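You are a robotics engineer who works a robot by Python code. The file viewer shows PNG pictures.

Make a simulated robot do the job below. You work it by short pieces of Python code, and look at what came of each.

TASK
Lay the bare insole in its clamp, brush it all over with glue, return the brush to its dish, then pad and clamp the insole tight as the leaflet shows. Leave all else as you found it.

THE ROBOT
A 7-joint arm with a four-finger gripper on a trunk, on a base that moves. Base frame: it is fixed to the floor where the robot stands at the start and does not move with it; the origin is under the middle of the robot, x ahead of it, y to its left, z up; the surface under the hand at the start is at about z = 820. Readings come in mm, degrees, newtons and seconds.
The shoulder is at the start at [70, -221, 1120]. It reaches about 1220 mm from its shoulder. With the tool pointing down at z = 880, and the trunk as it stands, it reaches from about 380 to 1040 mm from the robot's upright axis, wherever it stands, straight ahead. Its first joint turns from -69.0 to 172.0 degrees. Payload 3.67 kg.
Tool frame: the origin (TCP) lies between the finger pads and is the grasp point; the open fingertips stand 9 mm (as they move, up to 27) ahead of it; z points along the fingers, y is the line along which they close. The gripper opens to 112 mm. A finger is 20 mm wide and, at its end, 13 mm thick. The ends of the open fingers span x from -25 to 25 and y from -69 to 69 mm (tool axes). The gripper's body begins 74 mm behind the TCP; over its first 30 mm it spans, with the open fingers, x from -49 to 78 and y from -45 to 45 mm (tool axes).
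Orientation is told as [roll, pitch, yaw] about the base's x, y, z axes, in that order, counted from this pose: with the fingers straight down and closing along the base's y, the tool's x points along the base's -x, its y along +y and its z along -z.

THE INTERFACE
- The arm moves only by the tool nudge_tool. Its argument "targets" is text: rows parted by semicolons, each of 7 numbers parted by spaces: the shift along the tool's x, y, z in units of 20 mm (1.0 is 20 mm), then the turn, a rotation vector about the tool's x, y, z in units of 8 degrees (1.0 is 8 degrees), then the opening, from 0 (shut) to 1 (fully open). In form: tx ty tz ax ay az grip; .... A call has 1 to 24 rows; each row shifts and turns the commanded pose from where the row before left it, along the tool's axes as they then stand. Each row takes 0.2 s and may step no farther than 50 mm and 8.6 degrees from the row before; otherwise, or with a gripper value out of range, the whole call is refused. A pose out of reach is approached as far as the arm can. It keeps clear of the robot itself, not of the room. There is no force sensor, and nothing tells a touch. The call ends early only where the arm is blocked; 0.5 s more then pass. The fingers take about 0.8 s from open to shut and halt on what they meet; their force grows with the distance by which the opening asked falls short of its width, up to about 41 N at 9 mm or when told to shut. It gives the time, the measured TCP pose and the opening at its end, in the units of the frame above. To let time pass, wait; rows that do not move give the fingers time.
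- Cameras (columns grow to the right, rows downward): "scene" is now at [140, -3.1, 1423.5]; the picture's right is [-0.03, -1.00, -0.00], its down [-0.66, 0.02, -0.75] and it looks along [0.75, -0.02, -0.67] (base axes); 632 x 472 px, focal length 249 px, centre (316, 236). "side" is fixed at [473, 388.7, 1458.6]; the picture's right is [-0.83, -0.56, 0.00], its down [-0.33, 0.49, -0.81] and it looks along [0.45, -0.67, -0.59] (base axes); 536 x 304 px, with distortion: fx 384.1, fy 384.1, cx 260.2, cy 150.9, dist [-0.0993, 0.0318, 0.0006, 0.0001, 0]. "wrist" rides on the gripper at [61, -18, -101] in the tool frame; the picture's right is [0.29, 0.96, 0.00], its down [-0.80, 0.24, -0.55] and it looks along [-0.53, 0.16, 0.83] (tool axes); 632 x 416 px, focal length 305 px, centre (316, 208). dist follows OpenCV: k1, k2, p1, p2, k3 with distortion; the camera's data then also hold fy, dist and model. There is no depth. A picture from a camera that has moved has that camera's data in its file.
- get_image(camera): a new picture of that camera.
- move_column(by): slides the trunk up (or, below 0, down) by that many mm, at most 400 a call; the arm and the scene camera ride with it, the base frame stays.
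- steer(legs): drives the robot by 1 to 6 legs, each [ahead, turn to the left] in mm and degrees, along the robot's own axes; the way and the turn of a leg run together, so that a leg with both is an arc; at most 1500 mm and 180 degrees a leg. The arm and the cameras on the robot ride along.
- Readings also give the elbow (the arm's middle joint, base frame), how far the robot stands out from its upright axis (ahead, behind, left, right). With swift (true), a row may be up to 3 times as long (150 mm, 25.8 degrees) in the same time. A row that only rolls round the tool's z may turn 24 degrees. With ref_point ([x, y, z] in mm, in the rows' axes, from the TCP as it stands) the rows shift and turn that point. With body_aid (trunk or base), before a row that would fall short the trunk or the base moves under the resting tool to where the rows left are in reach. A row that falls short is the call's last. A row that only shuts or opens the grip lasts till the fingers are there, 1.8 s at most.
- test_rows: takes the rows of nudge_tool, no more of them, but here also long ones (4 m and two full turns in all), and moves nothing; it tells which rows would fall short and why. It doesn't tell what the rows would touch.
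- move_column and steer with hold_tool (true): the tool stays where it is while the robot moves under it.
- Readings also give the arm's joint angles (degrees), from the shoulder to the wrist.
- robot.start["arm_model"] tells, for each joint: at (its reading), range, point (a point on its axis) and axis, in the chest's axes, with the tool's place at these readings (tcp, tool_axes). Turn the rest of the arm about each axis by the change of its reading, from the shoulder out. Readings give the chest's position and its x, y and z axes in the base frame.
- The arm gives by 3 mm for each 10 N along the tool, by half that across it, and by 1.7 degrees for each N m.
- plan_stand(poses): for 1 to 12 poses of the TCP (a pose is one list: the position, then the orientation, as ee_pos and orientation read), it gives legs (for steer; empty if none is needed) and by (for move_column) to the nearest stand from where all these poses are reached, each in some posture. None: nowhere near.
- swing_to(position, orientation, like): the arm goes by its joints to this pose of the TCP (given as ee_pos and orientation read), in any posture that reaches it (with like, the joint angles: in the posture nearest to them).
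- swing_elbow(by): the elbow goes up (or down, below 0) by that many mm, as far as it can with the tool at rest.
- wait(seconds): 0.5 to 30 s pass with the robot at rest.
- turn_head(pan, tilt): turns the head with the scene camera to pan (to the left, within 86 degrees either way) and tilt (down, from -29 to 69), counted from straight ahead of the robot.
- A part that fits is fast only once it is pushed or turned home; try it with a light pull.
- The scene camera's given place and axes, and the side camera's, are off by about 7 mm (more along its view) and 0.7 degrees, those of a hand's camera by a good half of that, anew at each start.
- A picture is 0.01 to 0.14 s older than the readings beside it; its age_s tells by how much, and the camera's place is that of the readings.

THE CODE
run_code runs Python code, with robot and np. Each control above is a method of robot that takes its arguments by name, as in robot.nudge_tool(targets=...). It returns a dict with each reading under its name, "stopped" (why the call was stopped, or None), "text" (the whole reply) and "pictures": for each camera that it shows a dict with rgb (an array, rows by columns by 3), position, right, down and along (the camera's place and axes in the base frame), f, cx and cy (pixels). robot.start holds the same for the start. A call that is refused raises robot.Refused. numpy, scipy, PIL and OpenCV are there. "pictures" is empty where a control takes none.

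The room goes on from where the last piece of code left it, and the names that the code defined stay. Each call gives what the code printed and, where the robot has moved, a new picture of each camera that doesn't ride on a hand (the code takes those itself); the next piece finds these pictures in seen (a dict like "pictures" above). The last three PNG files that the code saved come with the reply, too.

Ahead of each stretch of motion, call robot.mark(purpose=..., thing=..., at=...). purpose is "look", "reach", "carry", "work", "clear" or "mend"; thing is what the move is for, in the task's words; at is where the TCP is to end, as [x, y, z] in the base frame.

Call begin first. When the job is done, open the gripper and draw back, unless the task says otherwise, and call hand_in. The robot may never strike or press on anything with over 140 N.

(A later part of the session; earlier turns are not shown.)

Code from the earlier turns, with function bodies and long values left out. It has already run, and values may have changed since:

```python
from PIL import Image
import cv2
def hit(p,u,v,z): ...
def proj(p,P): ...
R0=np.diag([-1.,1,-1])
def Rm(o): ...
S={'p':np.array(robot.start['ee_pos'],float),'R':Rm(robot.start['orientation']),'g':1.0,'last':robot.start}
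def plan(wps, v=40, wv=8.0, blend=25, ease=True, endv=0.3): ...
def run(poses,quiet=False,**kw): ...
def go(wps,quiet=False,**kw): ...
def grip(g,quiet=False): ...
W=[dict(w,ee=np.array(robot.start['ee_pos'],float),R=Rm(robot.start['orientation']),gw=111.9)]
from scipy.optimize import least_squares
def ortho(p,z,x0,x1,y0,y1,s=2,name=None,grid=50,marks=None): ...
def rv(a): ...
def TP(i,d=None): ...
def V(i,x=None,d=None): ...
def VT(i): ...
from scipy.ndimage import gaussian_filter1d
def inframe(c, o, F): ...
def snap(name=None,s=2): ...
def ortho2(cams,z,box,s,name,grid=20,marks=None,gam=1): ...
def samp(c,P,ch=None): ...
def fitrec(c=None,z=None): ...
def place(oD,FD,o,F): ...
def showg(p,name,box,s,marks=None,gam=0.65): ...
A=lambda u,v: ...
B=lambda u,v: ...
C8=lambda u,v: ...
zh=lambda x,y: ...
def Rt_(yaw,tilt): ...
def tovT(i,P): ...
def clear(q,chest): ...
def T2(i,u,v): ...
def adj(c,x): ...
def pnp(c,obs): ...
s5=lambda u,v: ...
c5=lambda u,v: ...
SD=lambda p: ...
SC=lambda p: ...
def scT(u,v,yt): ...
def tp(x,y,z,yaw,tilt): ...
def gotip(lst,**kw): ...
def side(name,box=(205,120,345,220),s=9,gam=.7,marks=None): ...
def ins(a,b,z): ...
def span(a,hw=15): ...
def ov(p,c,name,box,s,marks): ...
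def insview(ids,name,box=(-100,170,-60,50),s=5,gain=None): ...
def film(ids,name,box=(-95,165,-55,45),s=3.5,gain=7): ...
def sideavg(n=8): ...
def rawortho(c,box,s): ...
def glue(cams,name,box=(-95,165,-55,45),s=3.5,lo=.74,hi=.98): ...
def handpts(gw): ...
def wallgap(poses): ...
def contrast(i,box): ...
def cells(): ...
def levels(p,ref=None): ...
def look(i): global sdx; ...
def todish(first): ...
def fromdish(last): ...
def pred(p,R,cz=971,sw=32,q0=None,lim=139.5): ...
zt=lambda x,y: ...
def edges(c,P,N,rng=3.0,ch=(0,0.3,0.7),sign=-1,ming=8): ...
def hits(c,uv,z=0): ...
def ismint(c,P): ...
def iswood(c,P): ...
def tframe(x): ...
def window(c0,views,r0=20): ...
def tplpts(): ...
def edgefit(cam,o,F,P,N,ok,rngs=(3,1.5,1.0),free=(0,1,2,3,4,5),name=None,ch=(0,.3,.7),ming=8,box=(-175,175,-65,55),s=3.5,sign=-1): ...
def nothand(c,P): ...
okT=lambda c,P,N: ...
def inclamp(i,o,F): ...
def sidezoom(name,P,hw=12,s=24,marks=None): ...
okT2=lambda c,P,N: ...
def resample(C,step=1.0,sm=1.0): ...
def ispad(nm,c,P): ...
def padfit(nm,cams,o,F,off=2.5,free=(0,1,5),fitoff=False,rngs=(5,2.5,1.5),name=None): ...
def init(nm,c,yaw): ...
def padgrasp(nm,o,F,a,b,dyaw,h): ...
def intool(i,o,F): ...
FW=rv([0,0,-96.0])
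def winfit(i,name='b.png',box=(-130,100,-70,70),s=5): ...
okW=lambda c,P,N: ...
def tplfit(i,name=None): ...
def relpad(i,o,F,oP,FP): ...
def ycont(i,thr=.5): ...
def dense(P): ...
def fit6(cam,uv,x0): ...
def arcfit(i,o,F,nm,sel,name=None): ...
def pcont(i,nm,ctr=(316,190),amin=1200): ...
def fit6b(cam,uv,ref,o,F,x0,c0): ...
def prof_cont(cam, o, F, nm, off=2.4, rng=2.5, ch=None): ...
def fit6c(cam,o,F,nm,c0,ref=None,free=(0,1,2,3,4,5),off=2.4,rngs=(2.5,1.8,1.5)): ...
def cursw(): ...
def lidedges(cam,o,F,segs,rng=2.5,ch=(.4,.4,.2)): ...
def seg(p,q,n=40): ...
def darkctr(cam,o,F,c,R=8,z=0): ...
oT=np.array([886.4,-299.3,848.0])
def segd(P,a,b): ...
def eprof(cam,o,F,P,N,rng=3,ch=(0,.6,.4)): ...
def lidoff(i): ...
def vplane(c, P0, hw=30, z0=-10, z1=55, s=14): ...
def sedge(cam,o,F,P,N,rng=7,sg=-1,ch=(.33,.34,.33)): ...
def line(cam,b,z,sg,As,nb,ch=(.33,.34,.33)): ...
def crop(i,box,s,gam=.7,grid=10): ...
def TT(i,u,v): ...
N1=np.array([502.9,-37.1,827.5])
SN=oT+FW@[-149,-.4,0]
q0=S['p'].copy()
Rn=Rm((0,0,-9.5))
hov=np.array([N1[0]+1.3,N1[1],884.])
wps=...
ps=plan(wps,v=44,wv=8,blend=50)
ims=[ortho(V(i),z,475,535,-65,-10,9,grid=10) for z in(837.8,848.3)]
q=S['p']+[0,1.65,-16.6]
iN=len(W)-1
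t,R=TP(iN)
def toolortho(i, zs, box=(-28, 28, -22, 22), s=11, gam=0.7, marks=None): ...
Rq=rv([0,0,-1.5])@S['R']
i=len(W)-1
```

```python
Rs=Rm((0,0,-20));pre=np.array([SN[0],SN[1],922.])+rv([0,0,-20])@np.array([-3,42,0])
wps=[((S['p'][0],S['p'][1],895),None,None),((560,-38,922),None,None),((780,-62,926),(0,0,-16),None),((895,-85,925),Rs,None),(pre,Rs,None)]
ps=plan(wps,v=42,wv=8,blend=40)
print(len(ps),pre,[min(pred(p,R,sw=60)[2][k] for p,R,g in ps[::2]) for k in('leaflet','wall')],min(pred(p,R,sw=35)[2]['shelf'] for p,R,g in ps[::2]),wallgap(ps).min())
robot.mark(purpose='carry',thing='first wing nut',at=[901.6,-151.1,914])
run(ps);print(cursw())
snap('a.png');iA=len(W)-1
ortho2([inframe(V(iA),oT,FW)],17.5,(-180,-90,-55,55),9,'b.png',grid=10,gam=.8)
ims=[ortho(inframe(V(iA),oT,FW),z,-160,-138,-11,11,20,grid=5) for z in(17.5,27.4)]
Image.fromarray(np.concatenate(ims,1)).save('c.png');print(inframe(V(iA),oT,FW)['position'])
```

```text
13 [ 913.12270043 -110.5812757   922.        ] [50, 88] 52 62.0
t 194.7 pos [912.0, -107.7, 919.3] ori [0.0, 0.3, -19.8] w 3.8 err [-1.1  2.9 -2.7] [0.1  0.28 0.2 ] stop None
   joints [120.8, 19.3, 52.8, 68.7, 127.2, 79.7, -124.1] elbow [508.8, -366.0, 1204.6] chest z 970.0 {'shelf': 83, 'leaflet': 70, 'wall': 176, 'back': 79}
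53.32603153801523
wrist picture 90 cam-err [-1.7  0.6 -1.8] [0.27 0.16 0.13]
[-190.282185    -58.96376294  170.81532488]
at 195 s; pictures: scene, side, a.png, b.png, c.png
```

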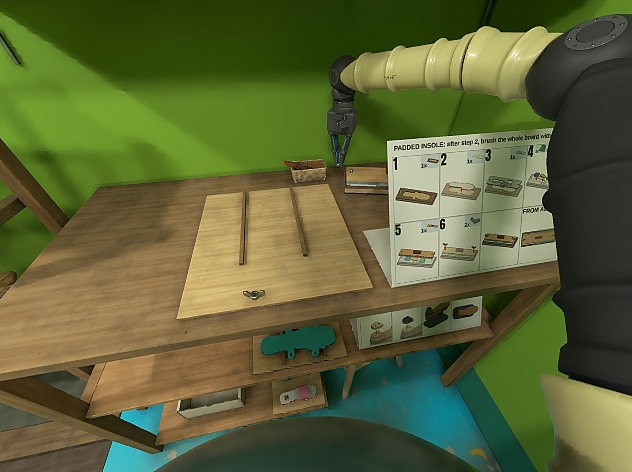

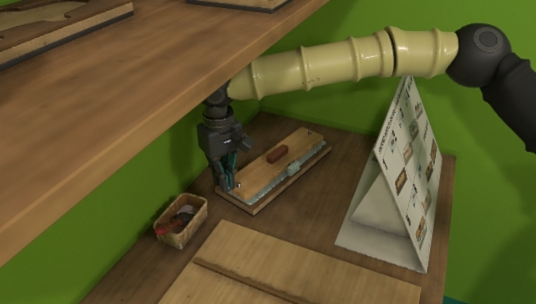

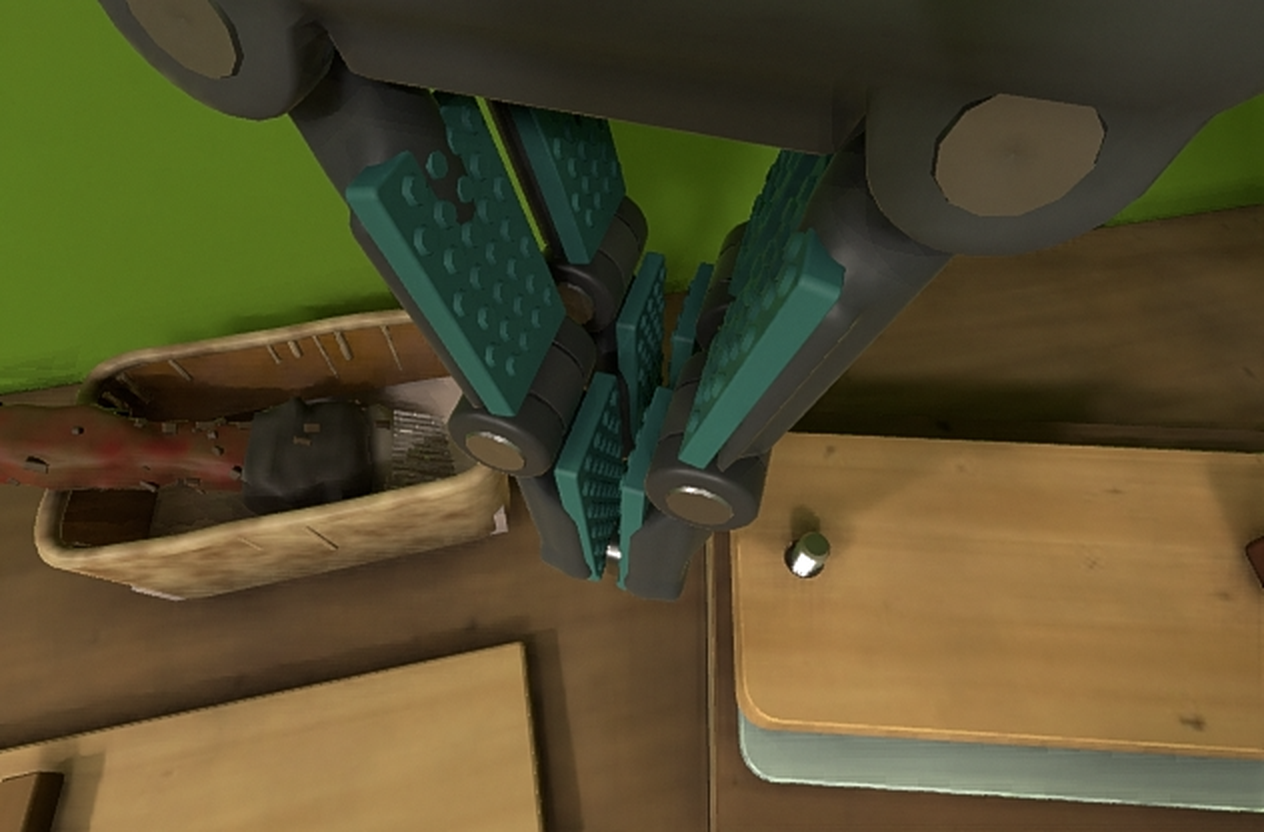

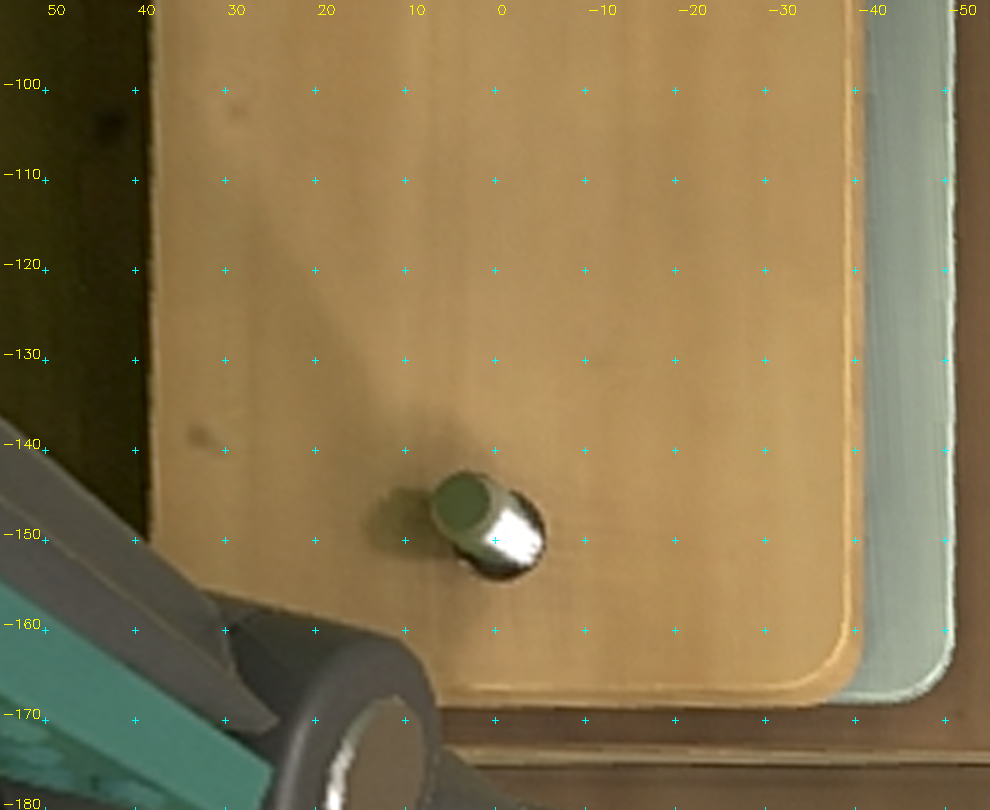

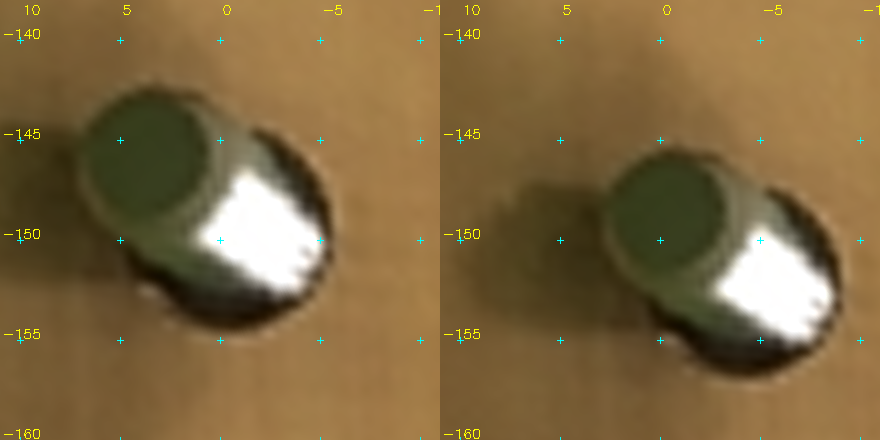

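```python
def mksegs(spec,n=12): return [(seg(p,q,n),np.array(N,float),sg,ch) for p,q,N,sg,ch in spec]
def measure(cam,o,F,segs,rng):
    c=inframe(cam,o,F);out=[]
    for P,N,sg,ch in segs:
        ds=np.arange(-rng,rng+.01,.05);pr=samp(c,P[:,None]+N[None,None,:]*ds[None,:,None],list(ch)).mean(0)
        g=sg*gaussian_filter1d(pr,5,order=1)*20;j=g.argmax();out.append((P.mean(0)+N*ds[j],g[j]))
    return out
def track(i,segs,ref,o=None,F=None,free=(0,1,2,5),use=None,v=False):
    o=oT.copy() if o is None else o;F=FW.copy() if F is None else F;use=range(len(segs)) if use is None else use
    for rg in(3.5,1.5,1.0):
        m=measure(V(i),o,F,segs,rg);c=inframe(V(i),o,F);uv=[proj(c,p) for p,g in m]
        def f(z):
            x=np.zeros(6);x[list(free)]=z;cc=inframe(V(i),o+F@x[:3],F@rv(x[3:]))
            return np.r_[[(hit(cc,*uv[k],ref[k][2])-ref[k])@segs[k][1] for k in use],z*.03]
        r=least_squares(f,np.zeros(len(free)),loss='soft_l1',f_scale=.2);x=np.zeros(6);x[list(free)]=r.x;o=o+F@x[:3];F=F@rv(x[3:])
    if v: print('res',r.fun[:len(use)].round(2),'grad',[round(m[k][1]) for k in use],'shift',(FW.T@(o-oT)).round(2))
    return o,F
G_=(0,.6,.4);Rr=(.7,.3,0)
specN=[((-152,-50,-1),(-135,-50,-1),(0,-1,0),-1,G_),((-115,-50,-1),(-95,-50,-1),(0,-1,0),-1,G_),((-80,-50,-1),(-65,-50,-1),(0,-1,0),-1,G_),
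       ((-165.1,-42,-1),(-165.1,-36,-1),(-1,0,0),-1,G_),
       ((-115,39,16.5),(-95,39,16.5),(0,1,0),-1,Rr),((-85,39,16.5),(-65,39,16.5),(0,1,0),-1,Rr),
       ((-165.2,-30,2.8),(-165.2,-18,2.8),(-1,0,0),-1,Rr),
       ((-150,-39,2.8),(-130,-39,2.8),(0,-1,0),1,(-1,0,1)),((-100,-39,2.8),(-80,-39,2.8),(0,-1,0),1,(-1,0,1))]
segN=mksegs(specN);m=measure(V(iA),oT,FW,segN,1.5);refN=[p for p,g in m];print([(p.round(1).tolist(),round(g)) for p,g in m])
studN=np.array([-148.75,-.3,27.2]);nutb=np.array([-.25,0,39.9])
t,R=TP(iA);tgt=oT+FW@(studN+[0,0,3.0]);q=S['p']+tgt-(t+R@nutb);print(q)
go([(q+[0,1,2],None,None),(q,None,None)],v=20)
snap('a.png');i=len(W)-1
ortho2([inframe(V(i),oT,FW)],16.5,(-190,-50,-65,55),7,'b.png',grid=10,gam=.8)
```

```text
[([-143.5, -50.0, -1.0], 208), ([-105.0, -50.1, -1.0], 197), ([-72.5, -50.0, -1.0], 153), ([-165.2, -39.0, -1.0], 113), ([-105.0, 38.8, 16.5], 91), ([-75.0, 38.6, 16.5], 105), ([-166.4, -24.0, 2.8], 91), ([-140.0, -39.2, 2.8], 65), ([-90.0, -39.4, 2.8], 56)]
[ 902.96554811 -153.13627957  920.33220539]
t 196.0 pos [902.5, -152.6, 918.4] ori [0.0, 0.3, -19.8] w 3.8 err [-0.5  0.5 -1.9] [0.1  0.28 0.2 ] stop None
   joints [121.9, 23.4, 52.2, 71.9, 125.7, 79.4, -125.1] elbow [497.0, -401.7, 1211.8] chest z 970.0 {'shelf': 87, 'leaflet': 68, 'wall': 142, 'back': 95}
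wrist picture 91 cam-err [-1.   0.7 -2. ] [0.13 0.04 0.21]
at 196 s; pictures: scene, side, a.png, b.png
```

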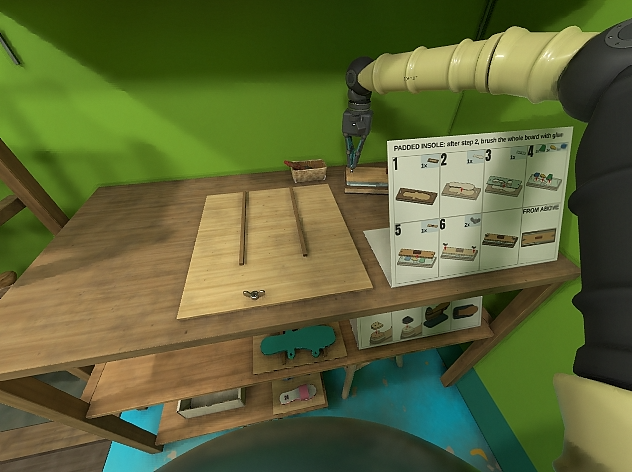

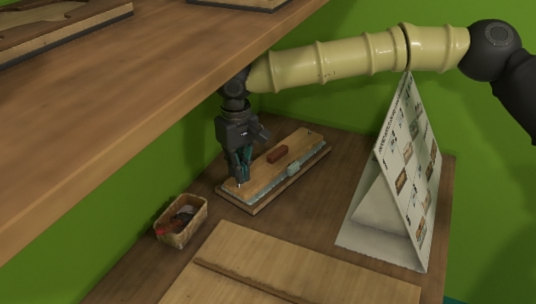

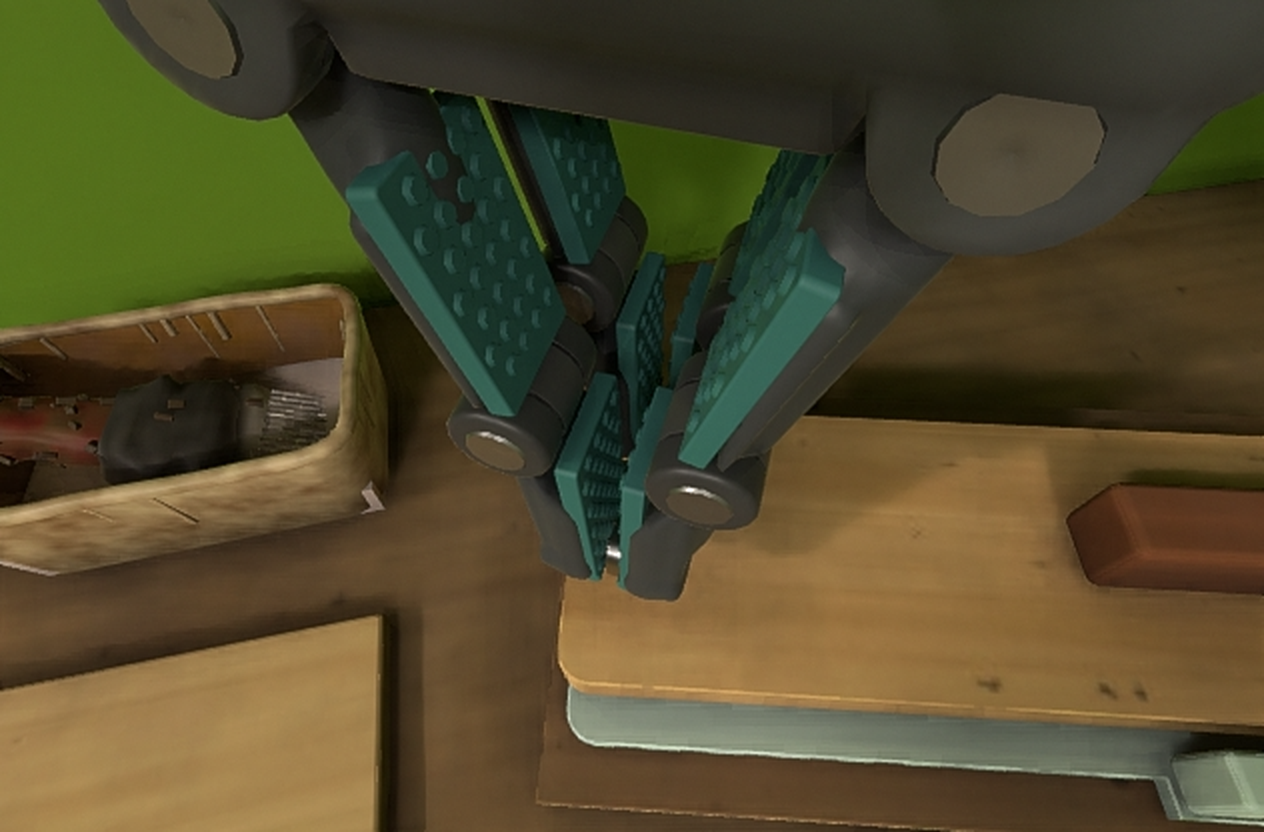

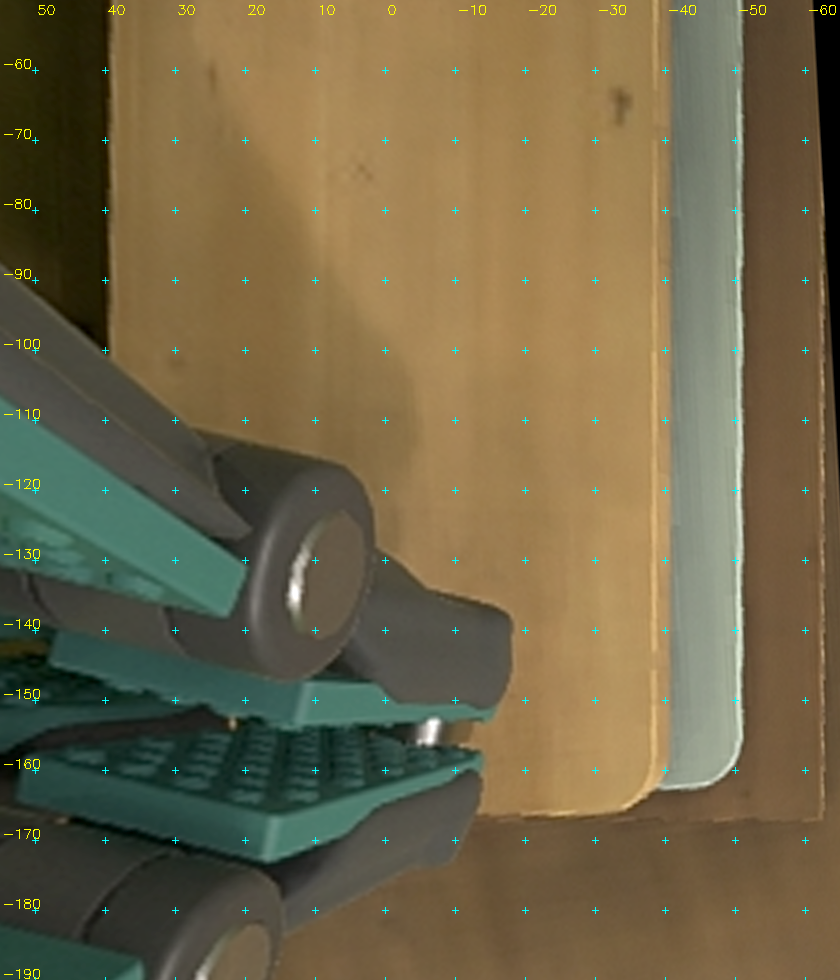

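```python
def patch(cam,o,F,c,z,R,s=5):
    im=ortho(inframe(cam,o,F),z,c[0]-R,c[0]+R,c[1]-R,c[1]+R,s,grid=0).astype(np.float32).mean(2);return cv2.GaussianBlur(im,(0,0),1.5)-cv2.GaussianBlur(im,(0,0),14)
def knotshift(i0,o0,F0,i1,o1,F1,c,z=16.5,R=5,Rs=3,s=5):
    A=patch(V(i0),o0,F0,c,z,R+Rs,s)[Rs*s:-Rs*s,Rs*s:-Rs*s];B=patch(V(i1),o1,F1,c,z,R+Rs,s)
    m=cv2.matchTemplate(B,A,cv2.TM_CCOEFF_NORMED);m=cv2.resize(m,None,fx=5,fy=5,interpolation=cv2.INTER_CUBIC);r,cc=np.unravel_index(m.argmax(),m.shape)
    return np.array([Rs-((r+.5)/5-.5)/s,Rs-((cc+.5)/5-.5)/s]),m.max()
def track2(i0,i1,knots,segs,ref,use,z=16.5,o0=None,F0=None,v=True):
    o0=oT if o0 is None else o0;F0=FW if F0 is None else F0;o=o0.copy();F=F0.copy()
    for rg in(3,1.5,1.0):
        m=measure(V(i1),o,F,segs,rg);c=inframe(V(i1),o,F);uv=[proj(c,p) for p,g in m]
        ks=[knotshift(i0,o0,F0,i1,o,F,k,z) for k in knots];kuv=[proj(c,np.r_[np.array(k)+d,z]) for k,(d,q) in zip(knots,ks)]
        def f(x4):
            cc=inframe(V(i1),o+F@x4[:3],F@rv([0,0,x4[3]]))
            return np.r_[[(hit(cc,*uv[k],ref[k][2])-ref[k])@segs[k][1] for k in use],np.concatenate([(hit(cc,*u,z)[:2]-k)*(q>.6) for u,k,(d,q) in zip(kuv,knots,ks)]),x4*.03]
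        r=least_squares(f,np.zeros(4),loss='soft_l1',f_scale=.2);o=o+F@r.x[:3];F=F@rv([0,0,r.x[3]])
    if v: print('res',r.fun[:-4].round(2),'q',[round(float(q),2) for d,q in ks],'shift',(FW.T@(o-oT)).round(2))
    return o,F
knN=[(-65,-33.6),(-74.3,3.5),(-102,29.5),(-61,24.5),(-158,-33)]
def nutoff(i,o,F,stud):
    t,R=TP(i);e=F.T@(t+R@nutb-o)-stud;print('nut bottom - stud top',e.round(2),'tilt',(F.T@R[:,2])[:2].round(4)*57.3);return e
o,F=track2(iA,91,knN[:4],segN,refN,[0,1,2,5,7,8]);e=nutoff(91,o,F,studN)
ortho2([inframe(V(iA),oT,FW),inframe(V(91),o,F)],16.5,(-172,-55,-55,45),6,'b.png',grid=10,gam=.9)
sidezoom('c.png',oT+FW@(studN+[0,0,8]),hw=14,s=30)
```

```text
res [ 0.    0.01  0.11 -0.03 -0.1  -0.04  0.07 -0.01  0.07 -0.07 -0.    0.
 -0.17  0.09] q [0.99, 0.97, 0.5, 0.82] shift [-0.09  0.73  0.19]
nut bottom - stud top [1.18 0.34 3.05] tilt [-0.09741 -0.1719 ]
at 196 s; pictures: b.png, c.png
```

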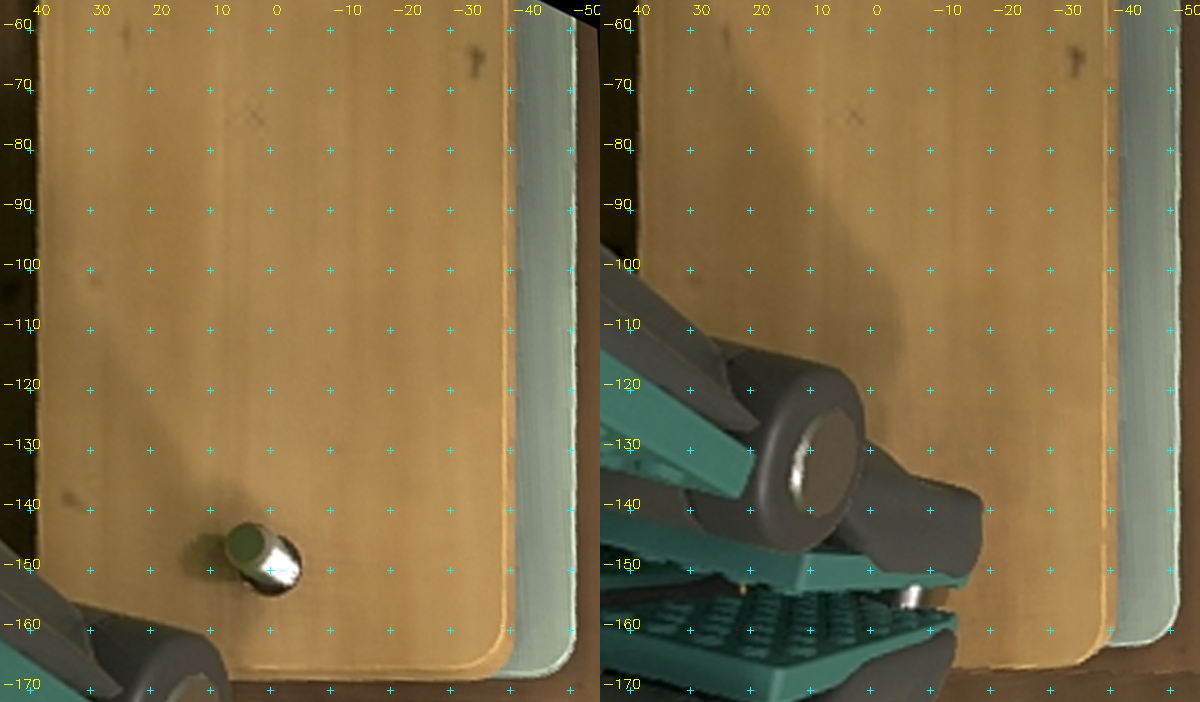

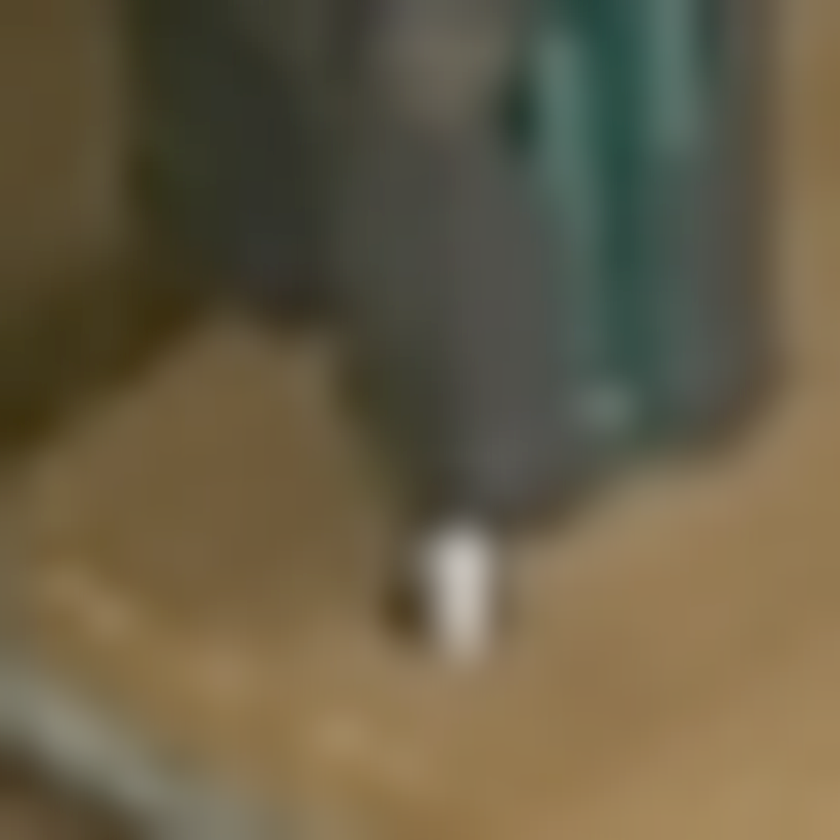

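```python
q0=S['p'].copy();d=FW@np.array([-1.18,-.34,0])
run([(q0+d+[0,0,-1],S['R'],0),(q0+d+[0,0,-2],S['R'],0)])
snap();i=len(W)-1
o,F=track2(iA,i,knN[:4],segN,refN,[0,1,2,5,7,8]);e=nutoff(i,o,F,studN)
q0=S['p'].copy();d=FW@np.array([-e[0],-e[1],0])*(np.hypot(e[0],e[1])>.25)
run([(q0+d+[0,0,-1],S['R'],0),(q0+d+[0,0,-2.7],S['R'],0),(q0+d+[0,0,-e[2]-3.5],S['R'],0)])
snap('a.png');i=len(W)-1
o,F=track2(iA,i,knN[:4],segN,refN,[0,1,2,5,7,8]);e=nutoff(i,o,F,studN)
Image.fromarray(np.concatenate([toolortho(89,[29.4],(-28,0,-10,10),16),toolortho(i,[29.4],(-28,0,-10,10),16)],1)).save('b.png')
sidezoom('c.png',oT+FW@(studN+[0,0,8]),hw=14,s=30)
```

```text
t 196.7 pos [901.0, -150.1, 917.7] ori [0.0, 0.2, -19.8] w 3.8 err [-1.8  1.8 -0.6] [0.07 0.19 0.2 ] stop None
   joints [122.2, 23.1, 51.3, 72.1, 126.4, 78.8, -125.2] elbow [494.6, -399.6, 1213.5] chest z 970.0 {'shelf': 87, 'leaflet': 68, 'wall': 145, 'back': 96}
wrist picture 92 cam-err [-0.4  0.6 -1.3] [0.2  0.06 0.17]
res [ 0.04 -0.02  0.13 -0.06 -0.1  -0.07  0.04 -0.02  0.08 -0.04 -0.    0.
 -0.13  0.11] q [0.99, 0.97, 0.44, 0.8] shift [-0.33  0.78  0.91]
nut bottom - stud top [-0.31 -0.47  1.36] tilt [-0.12033 -0.13752]
t 197.6 pos [902.3, -150.9, 910.8] ori [0.0, 0.3, -19.8] w 3.8 err [-0.9  1.4 -2.7] [0.1  0.28 0.2 ] stop None
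   joints [121.9, 23.1, 51.3, 72.1, 126.2, 78.5, -125.2] elbow [499.5, -399.2, 1209.8] chest z 970.0 {'shelf': 90, 'leaflet': 66, 'wall': 145, 'back': 95}
wrist picture 93 cam-err [-0.7  0.9 -1.4] [0.1  0.25 0.16]
res [ 0.05 -0.    0.09 -0.03 -0.1  -0.06  0.04 -0.03  0.07  0.02 -0.    0.
 -0.13  0.02] q [1.0, 0.97, 0.51, 0.89] shift [0.15 0.55 0.23]
nut bottom - stud top [-0.39  0.41 -3.91] tilt [-0.06876 -0.27504]
at 198 s; pictures: scene, side, a.png, b.png, c.png
```

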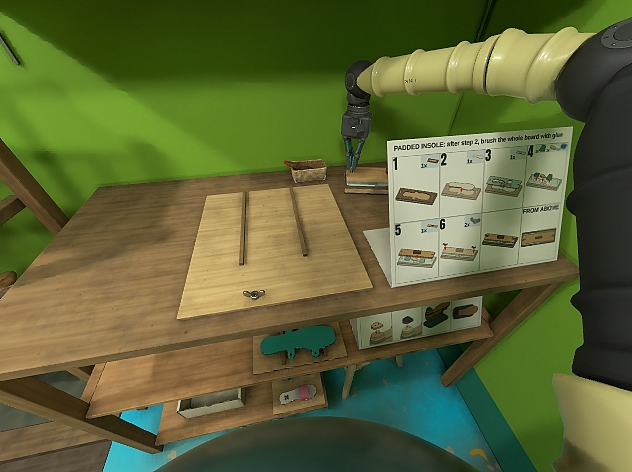

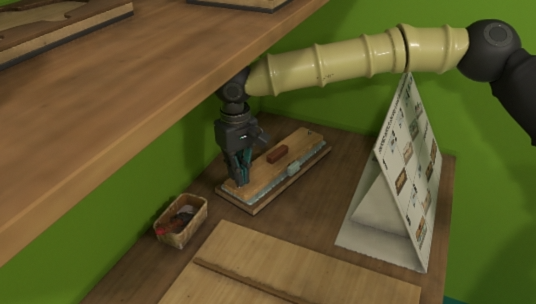

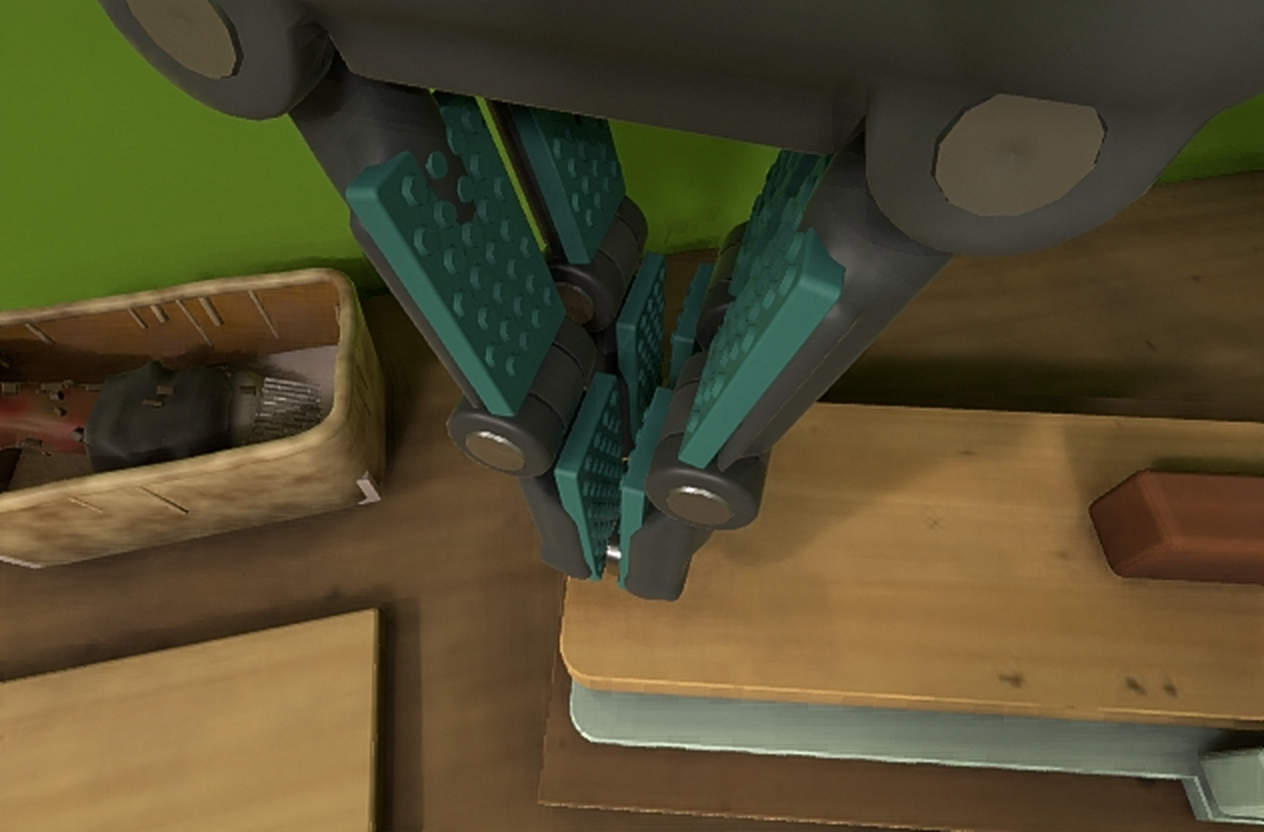

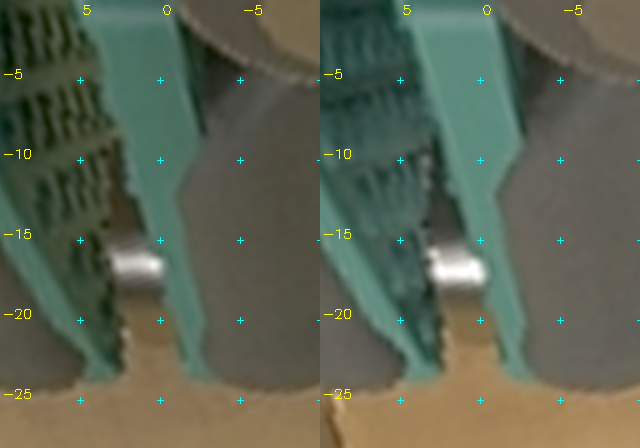

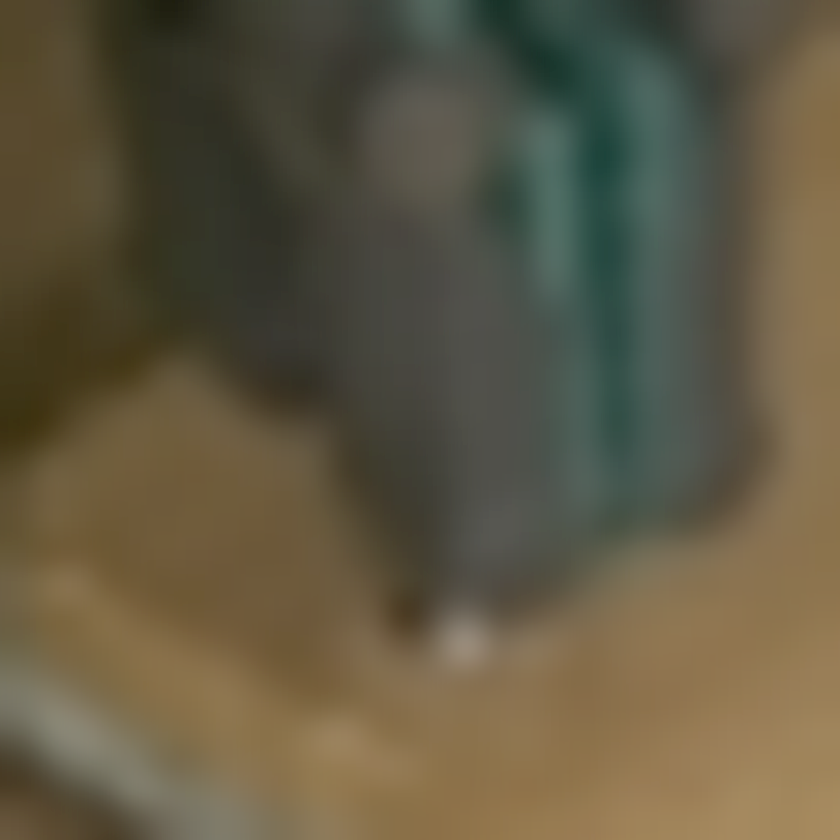

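```python
q0=S['p'].copy()
run([(q0+[0,0,-1.5],S['R'],0),(q0+[0,0,-3],S['R'],0)])
snap();i=len(W)-1
o,F=track2(iA,i,knN[:4],segN,refN,[0,1,2,5,7,8]);e=nutoff(i,o,F,studN)
Image.fromarray(np.concatenate([toolortho(89,[29.4],(-28,0,-10,10),16),toolortho(i,[29.4],(-28,0,-10,10),16)],1)).save('b.png')
```

```text
t 198.2 pos [900.6, -151.8, 909.4] ori [0.0, 0.0, -19.8] w 3.8 err [-2.6  0.5 -1.1] [0.  0.  0.2] stop None
   joints [121.8, 23.3, 51.3, 72.4, 126.0, 78.2, -125.1] elbow [496.7, -400.0, 1208.3] chest z 969.5 {'shelf': 92, 'leaflet': 64, 'wall': 142, 'back': 94}
wrist picture 94 cam-err [-1.4 -0.4 -0.1] [0.14 0.01 0.16]
res [ 0.07  0.04  0.06 -0.03 -0.03 -0.1  -0.03  0.07 -0.05  0.05 -0.    0.
  0.08 -0.04] q [1.0, 0.97, 0.56, 0.95] shift [ 0.64 -0.5   1.23]
nut bottom - stud top [ 0.3   0.31 -6.43] tilt [-0.06876 -0.01146]
at 198 s; pictures: scene, side, b.png
```

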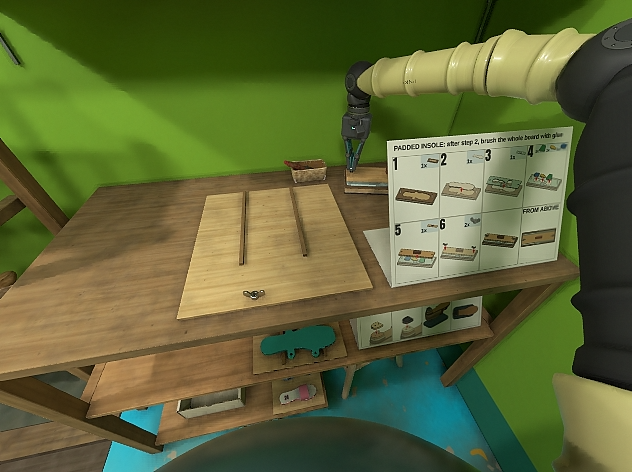

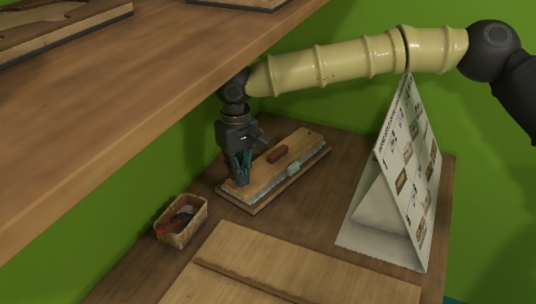

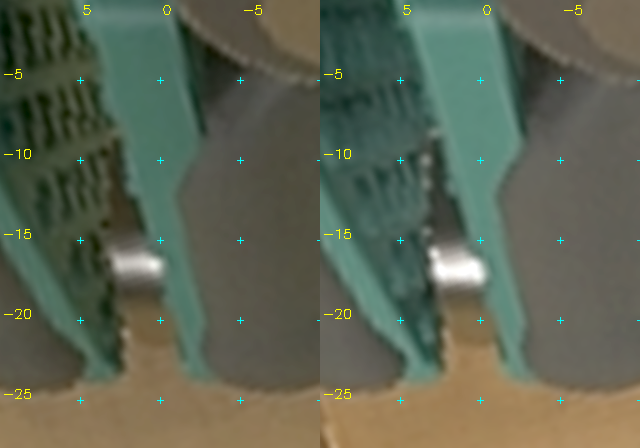

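```python
robot.mark(purpose='work',thing='first wing nut',at=[901.6,-151.1,905])
q0=S['p'].copy()
run([(q0+[0,0,-1.5],S['R'],0)])
snap();i=len(W)-1
o,F=track2(iA,i,knN[:4],segN,refN,[0,1,2,5,7,8]);e=nutoff(i,o,F,studN)
def turn(deg,step=20,g=None,quiet=False):
    n=int(np.ceil(abs(deg)/step));R=S['R'].copy();g=S['g'] if g is None else g
    return run([(S['p'].copy(),rv([0,0,-deg*k/n])@R,g) for k in range(1,n+1)],quiet)
turn(76,19)
snap('a.png');i=len(W)-1
ortho2([inframe(V(i),oT,FW)],16.5,(-190,-30,-65,65),6,'b.png',grid=10,gam=.8)
```

```text
t 198.6 pos [900.6, -151.8, 909.4] ori [0.0, 0.1, -19.8] w 3.8 err [-2.6  0.5  0.4] [0.03 0.09 0.2 ] stop None
   joints [121.7, 23.2, 51.3, 72.2, 126.0, 78.3, -125.1] elbow [496.8, -398.7, 1209.2] chest z 969.5 {'shelf': 92, 'leaflet': 63, 'wall': 143, 'back': 93}
wrist picture 95 cam-err [-1.4 -0.3  1.4] [0.1  0.07 0.16]
res [ 0.08 -0.01  0.05 -0.02 -0.02 -0.06 -0.05  0.08 -0.04  0.02  0.    0.
  0.09 -0.02] q [1.0, 0.97, 0.58, 0.94] shift [ 0.62 -0.56  1.17]
nut bottom - stud top [ 0.3   0.3  -6.39] tilt [-0.0573  -0.09168]
t 199.9 pos [900.8, -151.6, 909.2] ori [0.1, 0.1, -95.8] w 3.8 err [-2.4  0.7  0.2] [ 0.09 -0.11  0.2 ] stop None
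   joints [127.3, 18.3, 39.2, 72.5, 137.0, 72.4, -54.2] elbow [487.6, -363.3, 1248.0] chest z 968.6 {'shelf': 68, 'leaflet': 90, 'wall': 187, 'back': 97}
wrist picture 96 cam-err [-1.8  1.   0.6] [-0.06 -0.1   0.14]
at 200 s; pictures: scene, side, a.png, b.png
```

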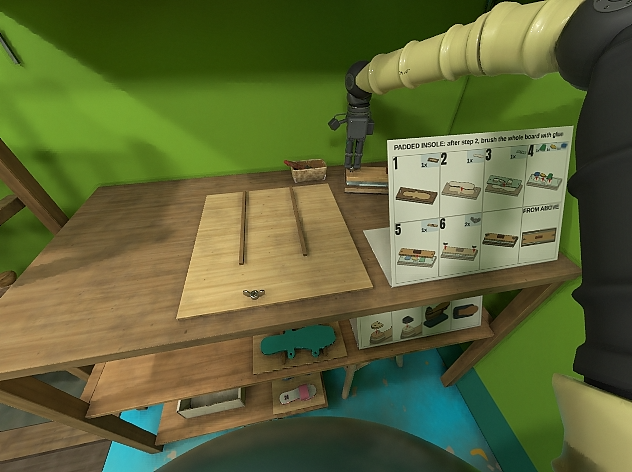

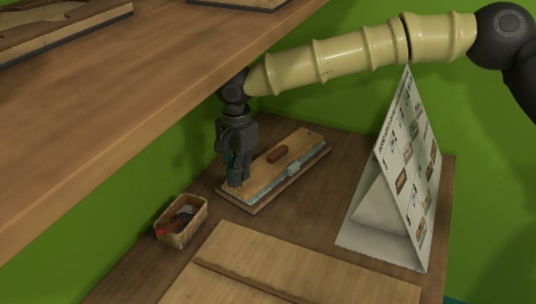

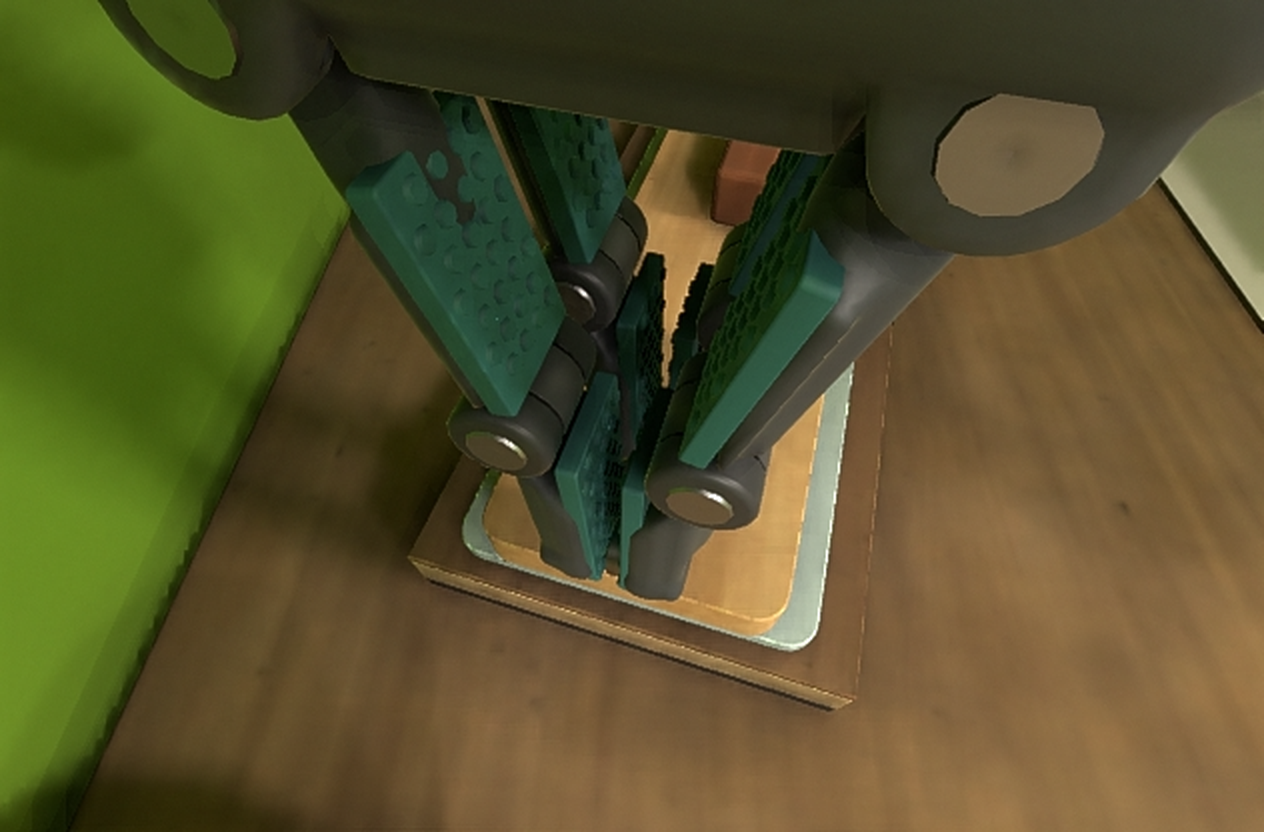

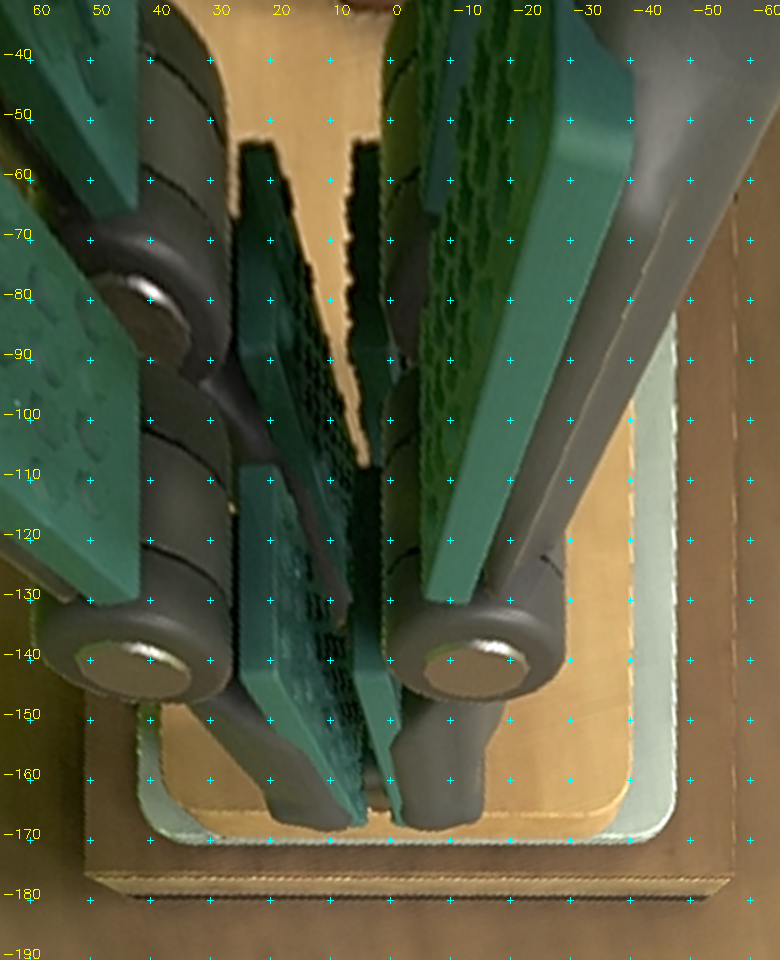

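```python
turn(160,20);print(cursw())
snap('a.png');i=len(W)-1
ortho2([inframe(V(i),oT,FW)],16.5,(-190,-30,-65,65),6,'b.png',grid=10,gam=.8)
```

```text
t 201.9 pos [901.6, -152.0, 908.9] ori [-0.1, 0.2, 104.2] w 3.8 err [-1.6  0.3 -0.1] [-0.17 -0.15  0.2 ] stop None
   joints [131.9, 11.2, 25.7, 72.6, 151.3, 66.9, 98.0] elbow [476.6, -306.6, 1290.5] chest z 970.0 {'shelf': 47, 'leaflet': 112, 'wall': 250, 'back': 96}
26.577418577406945
wrist picture 97 cam-err [0.  0.6 0.6] [-0.1  -0.13  0.19]
at 202 s; pictures: scene, side, a.png, b.png
```

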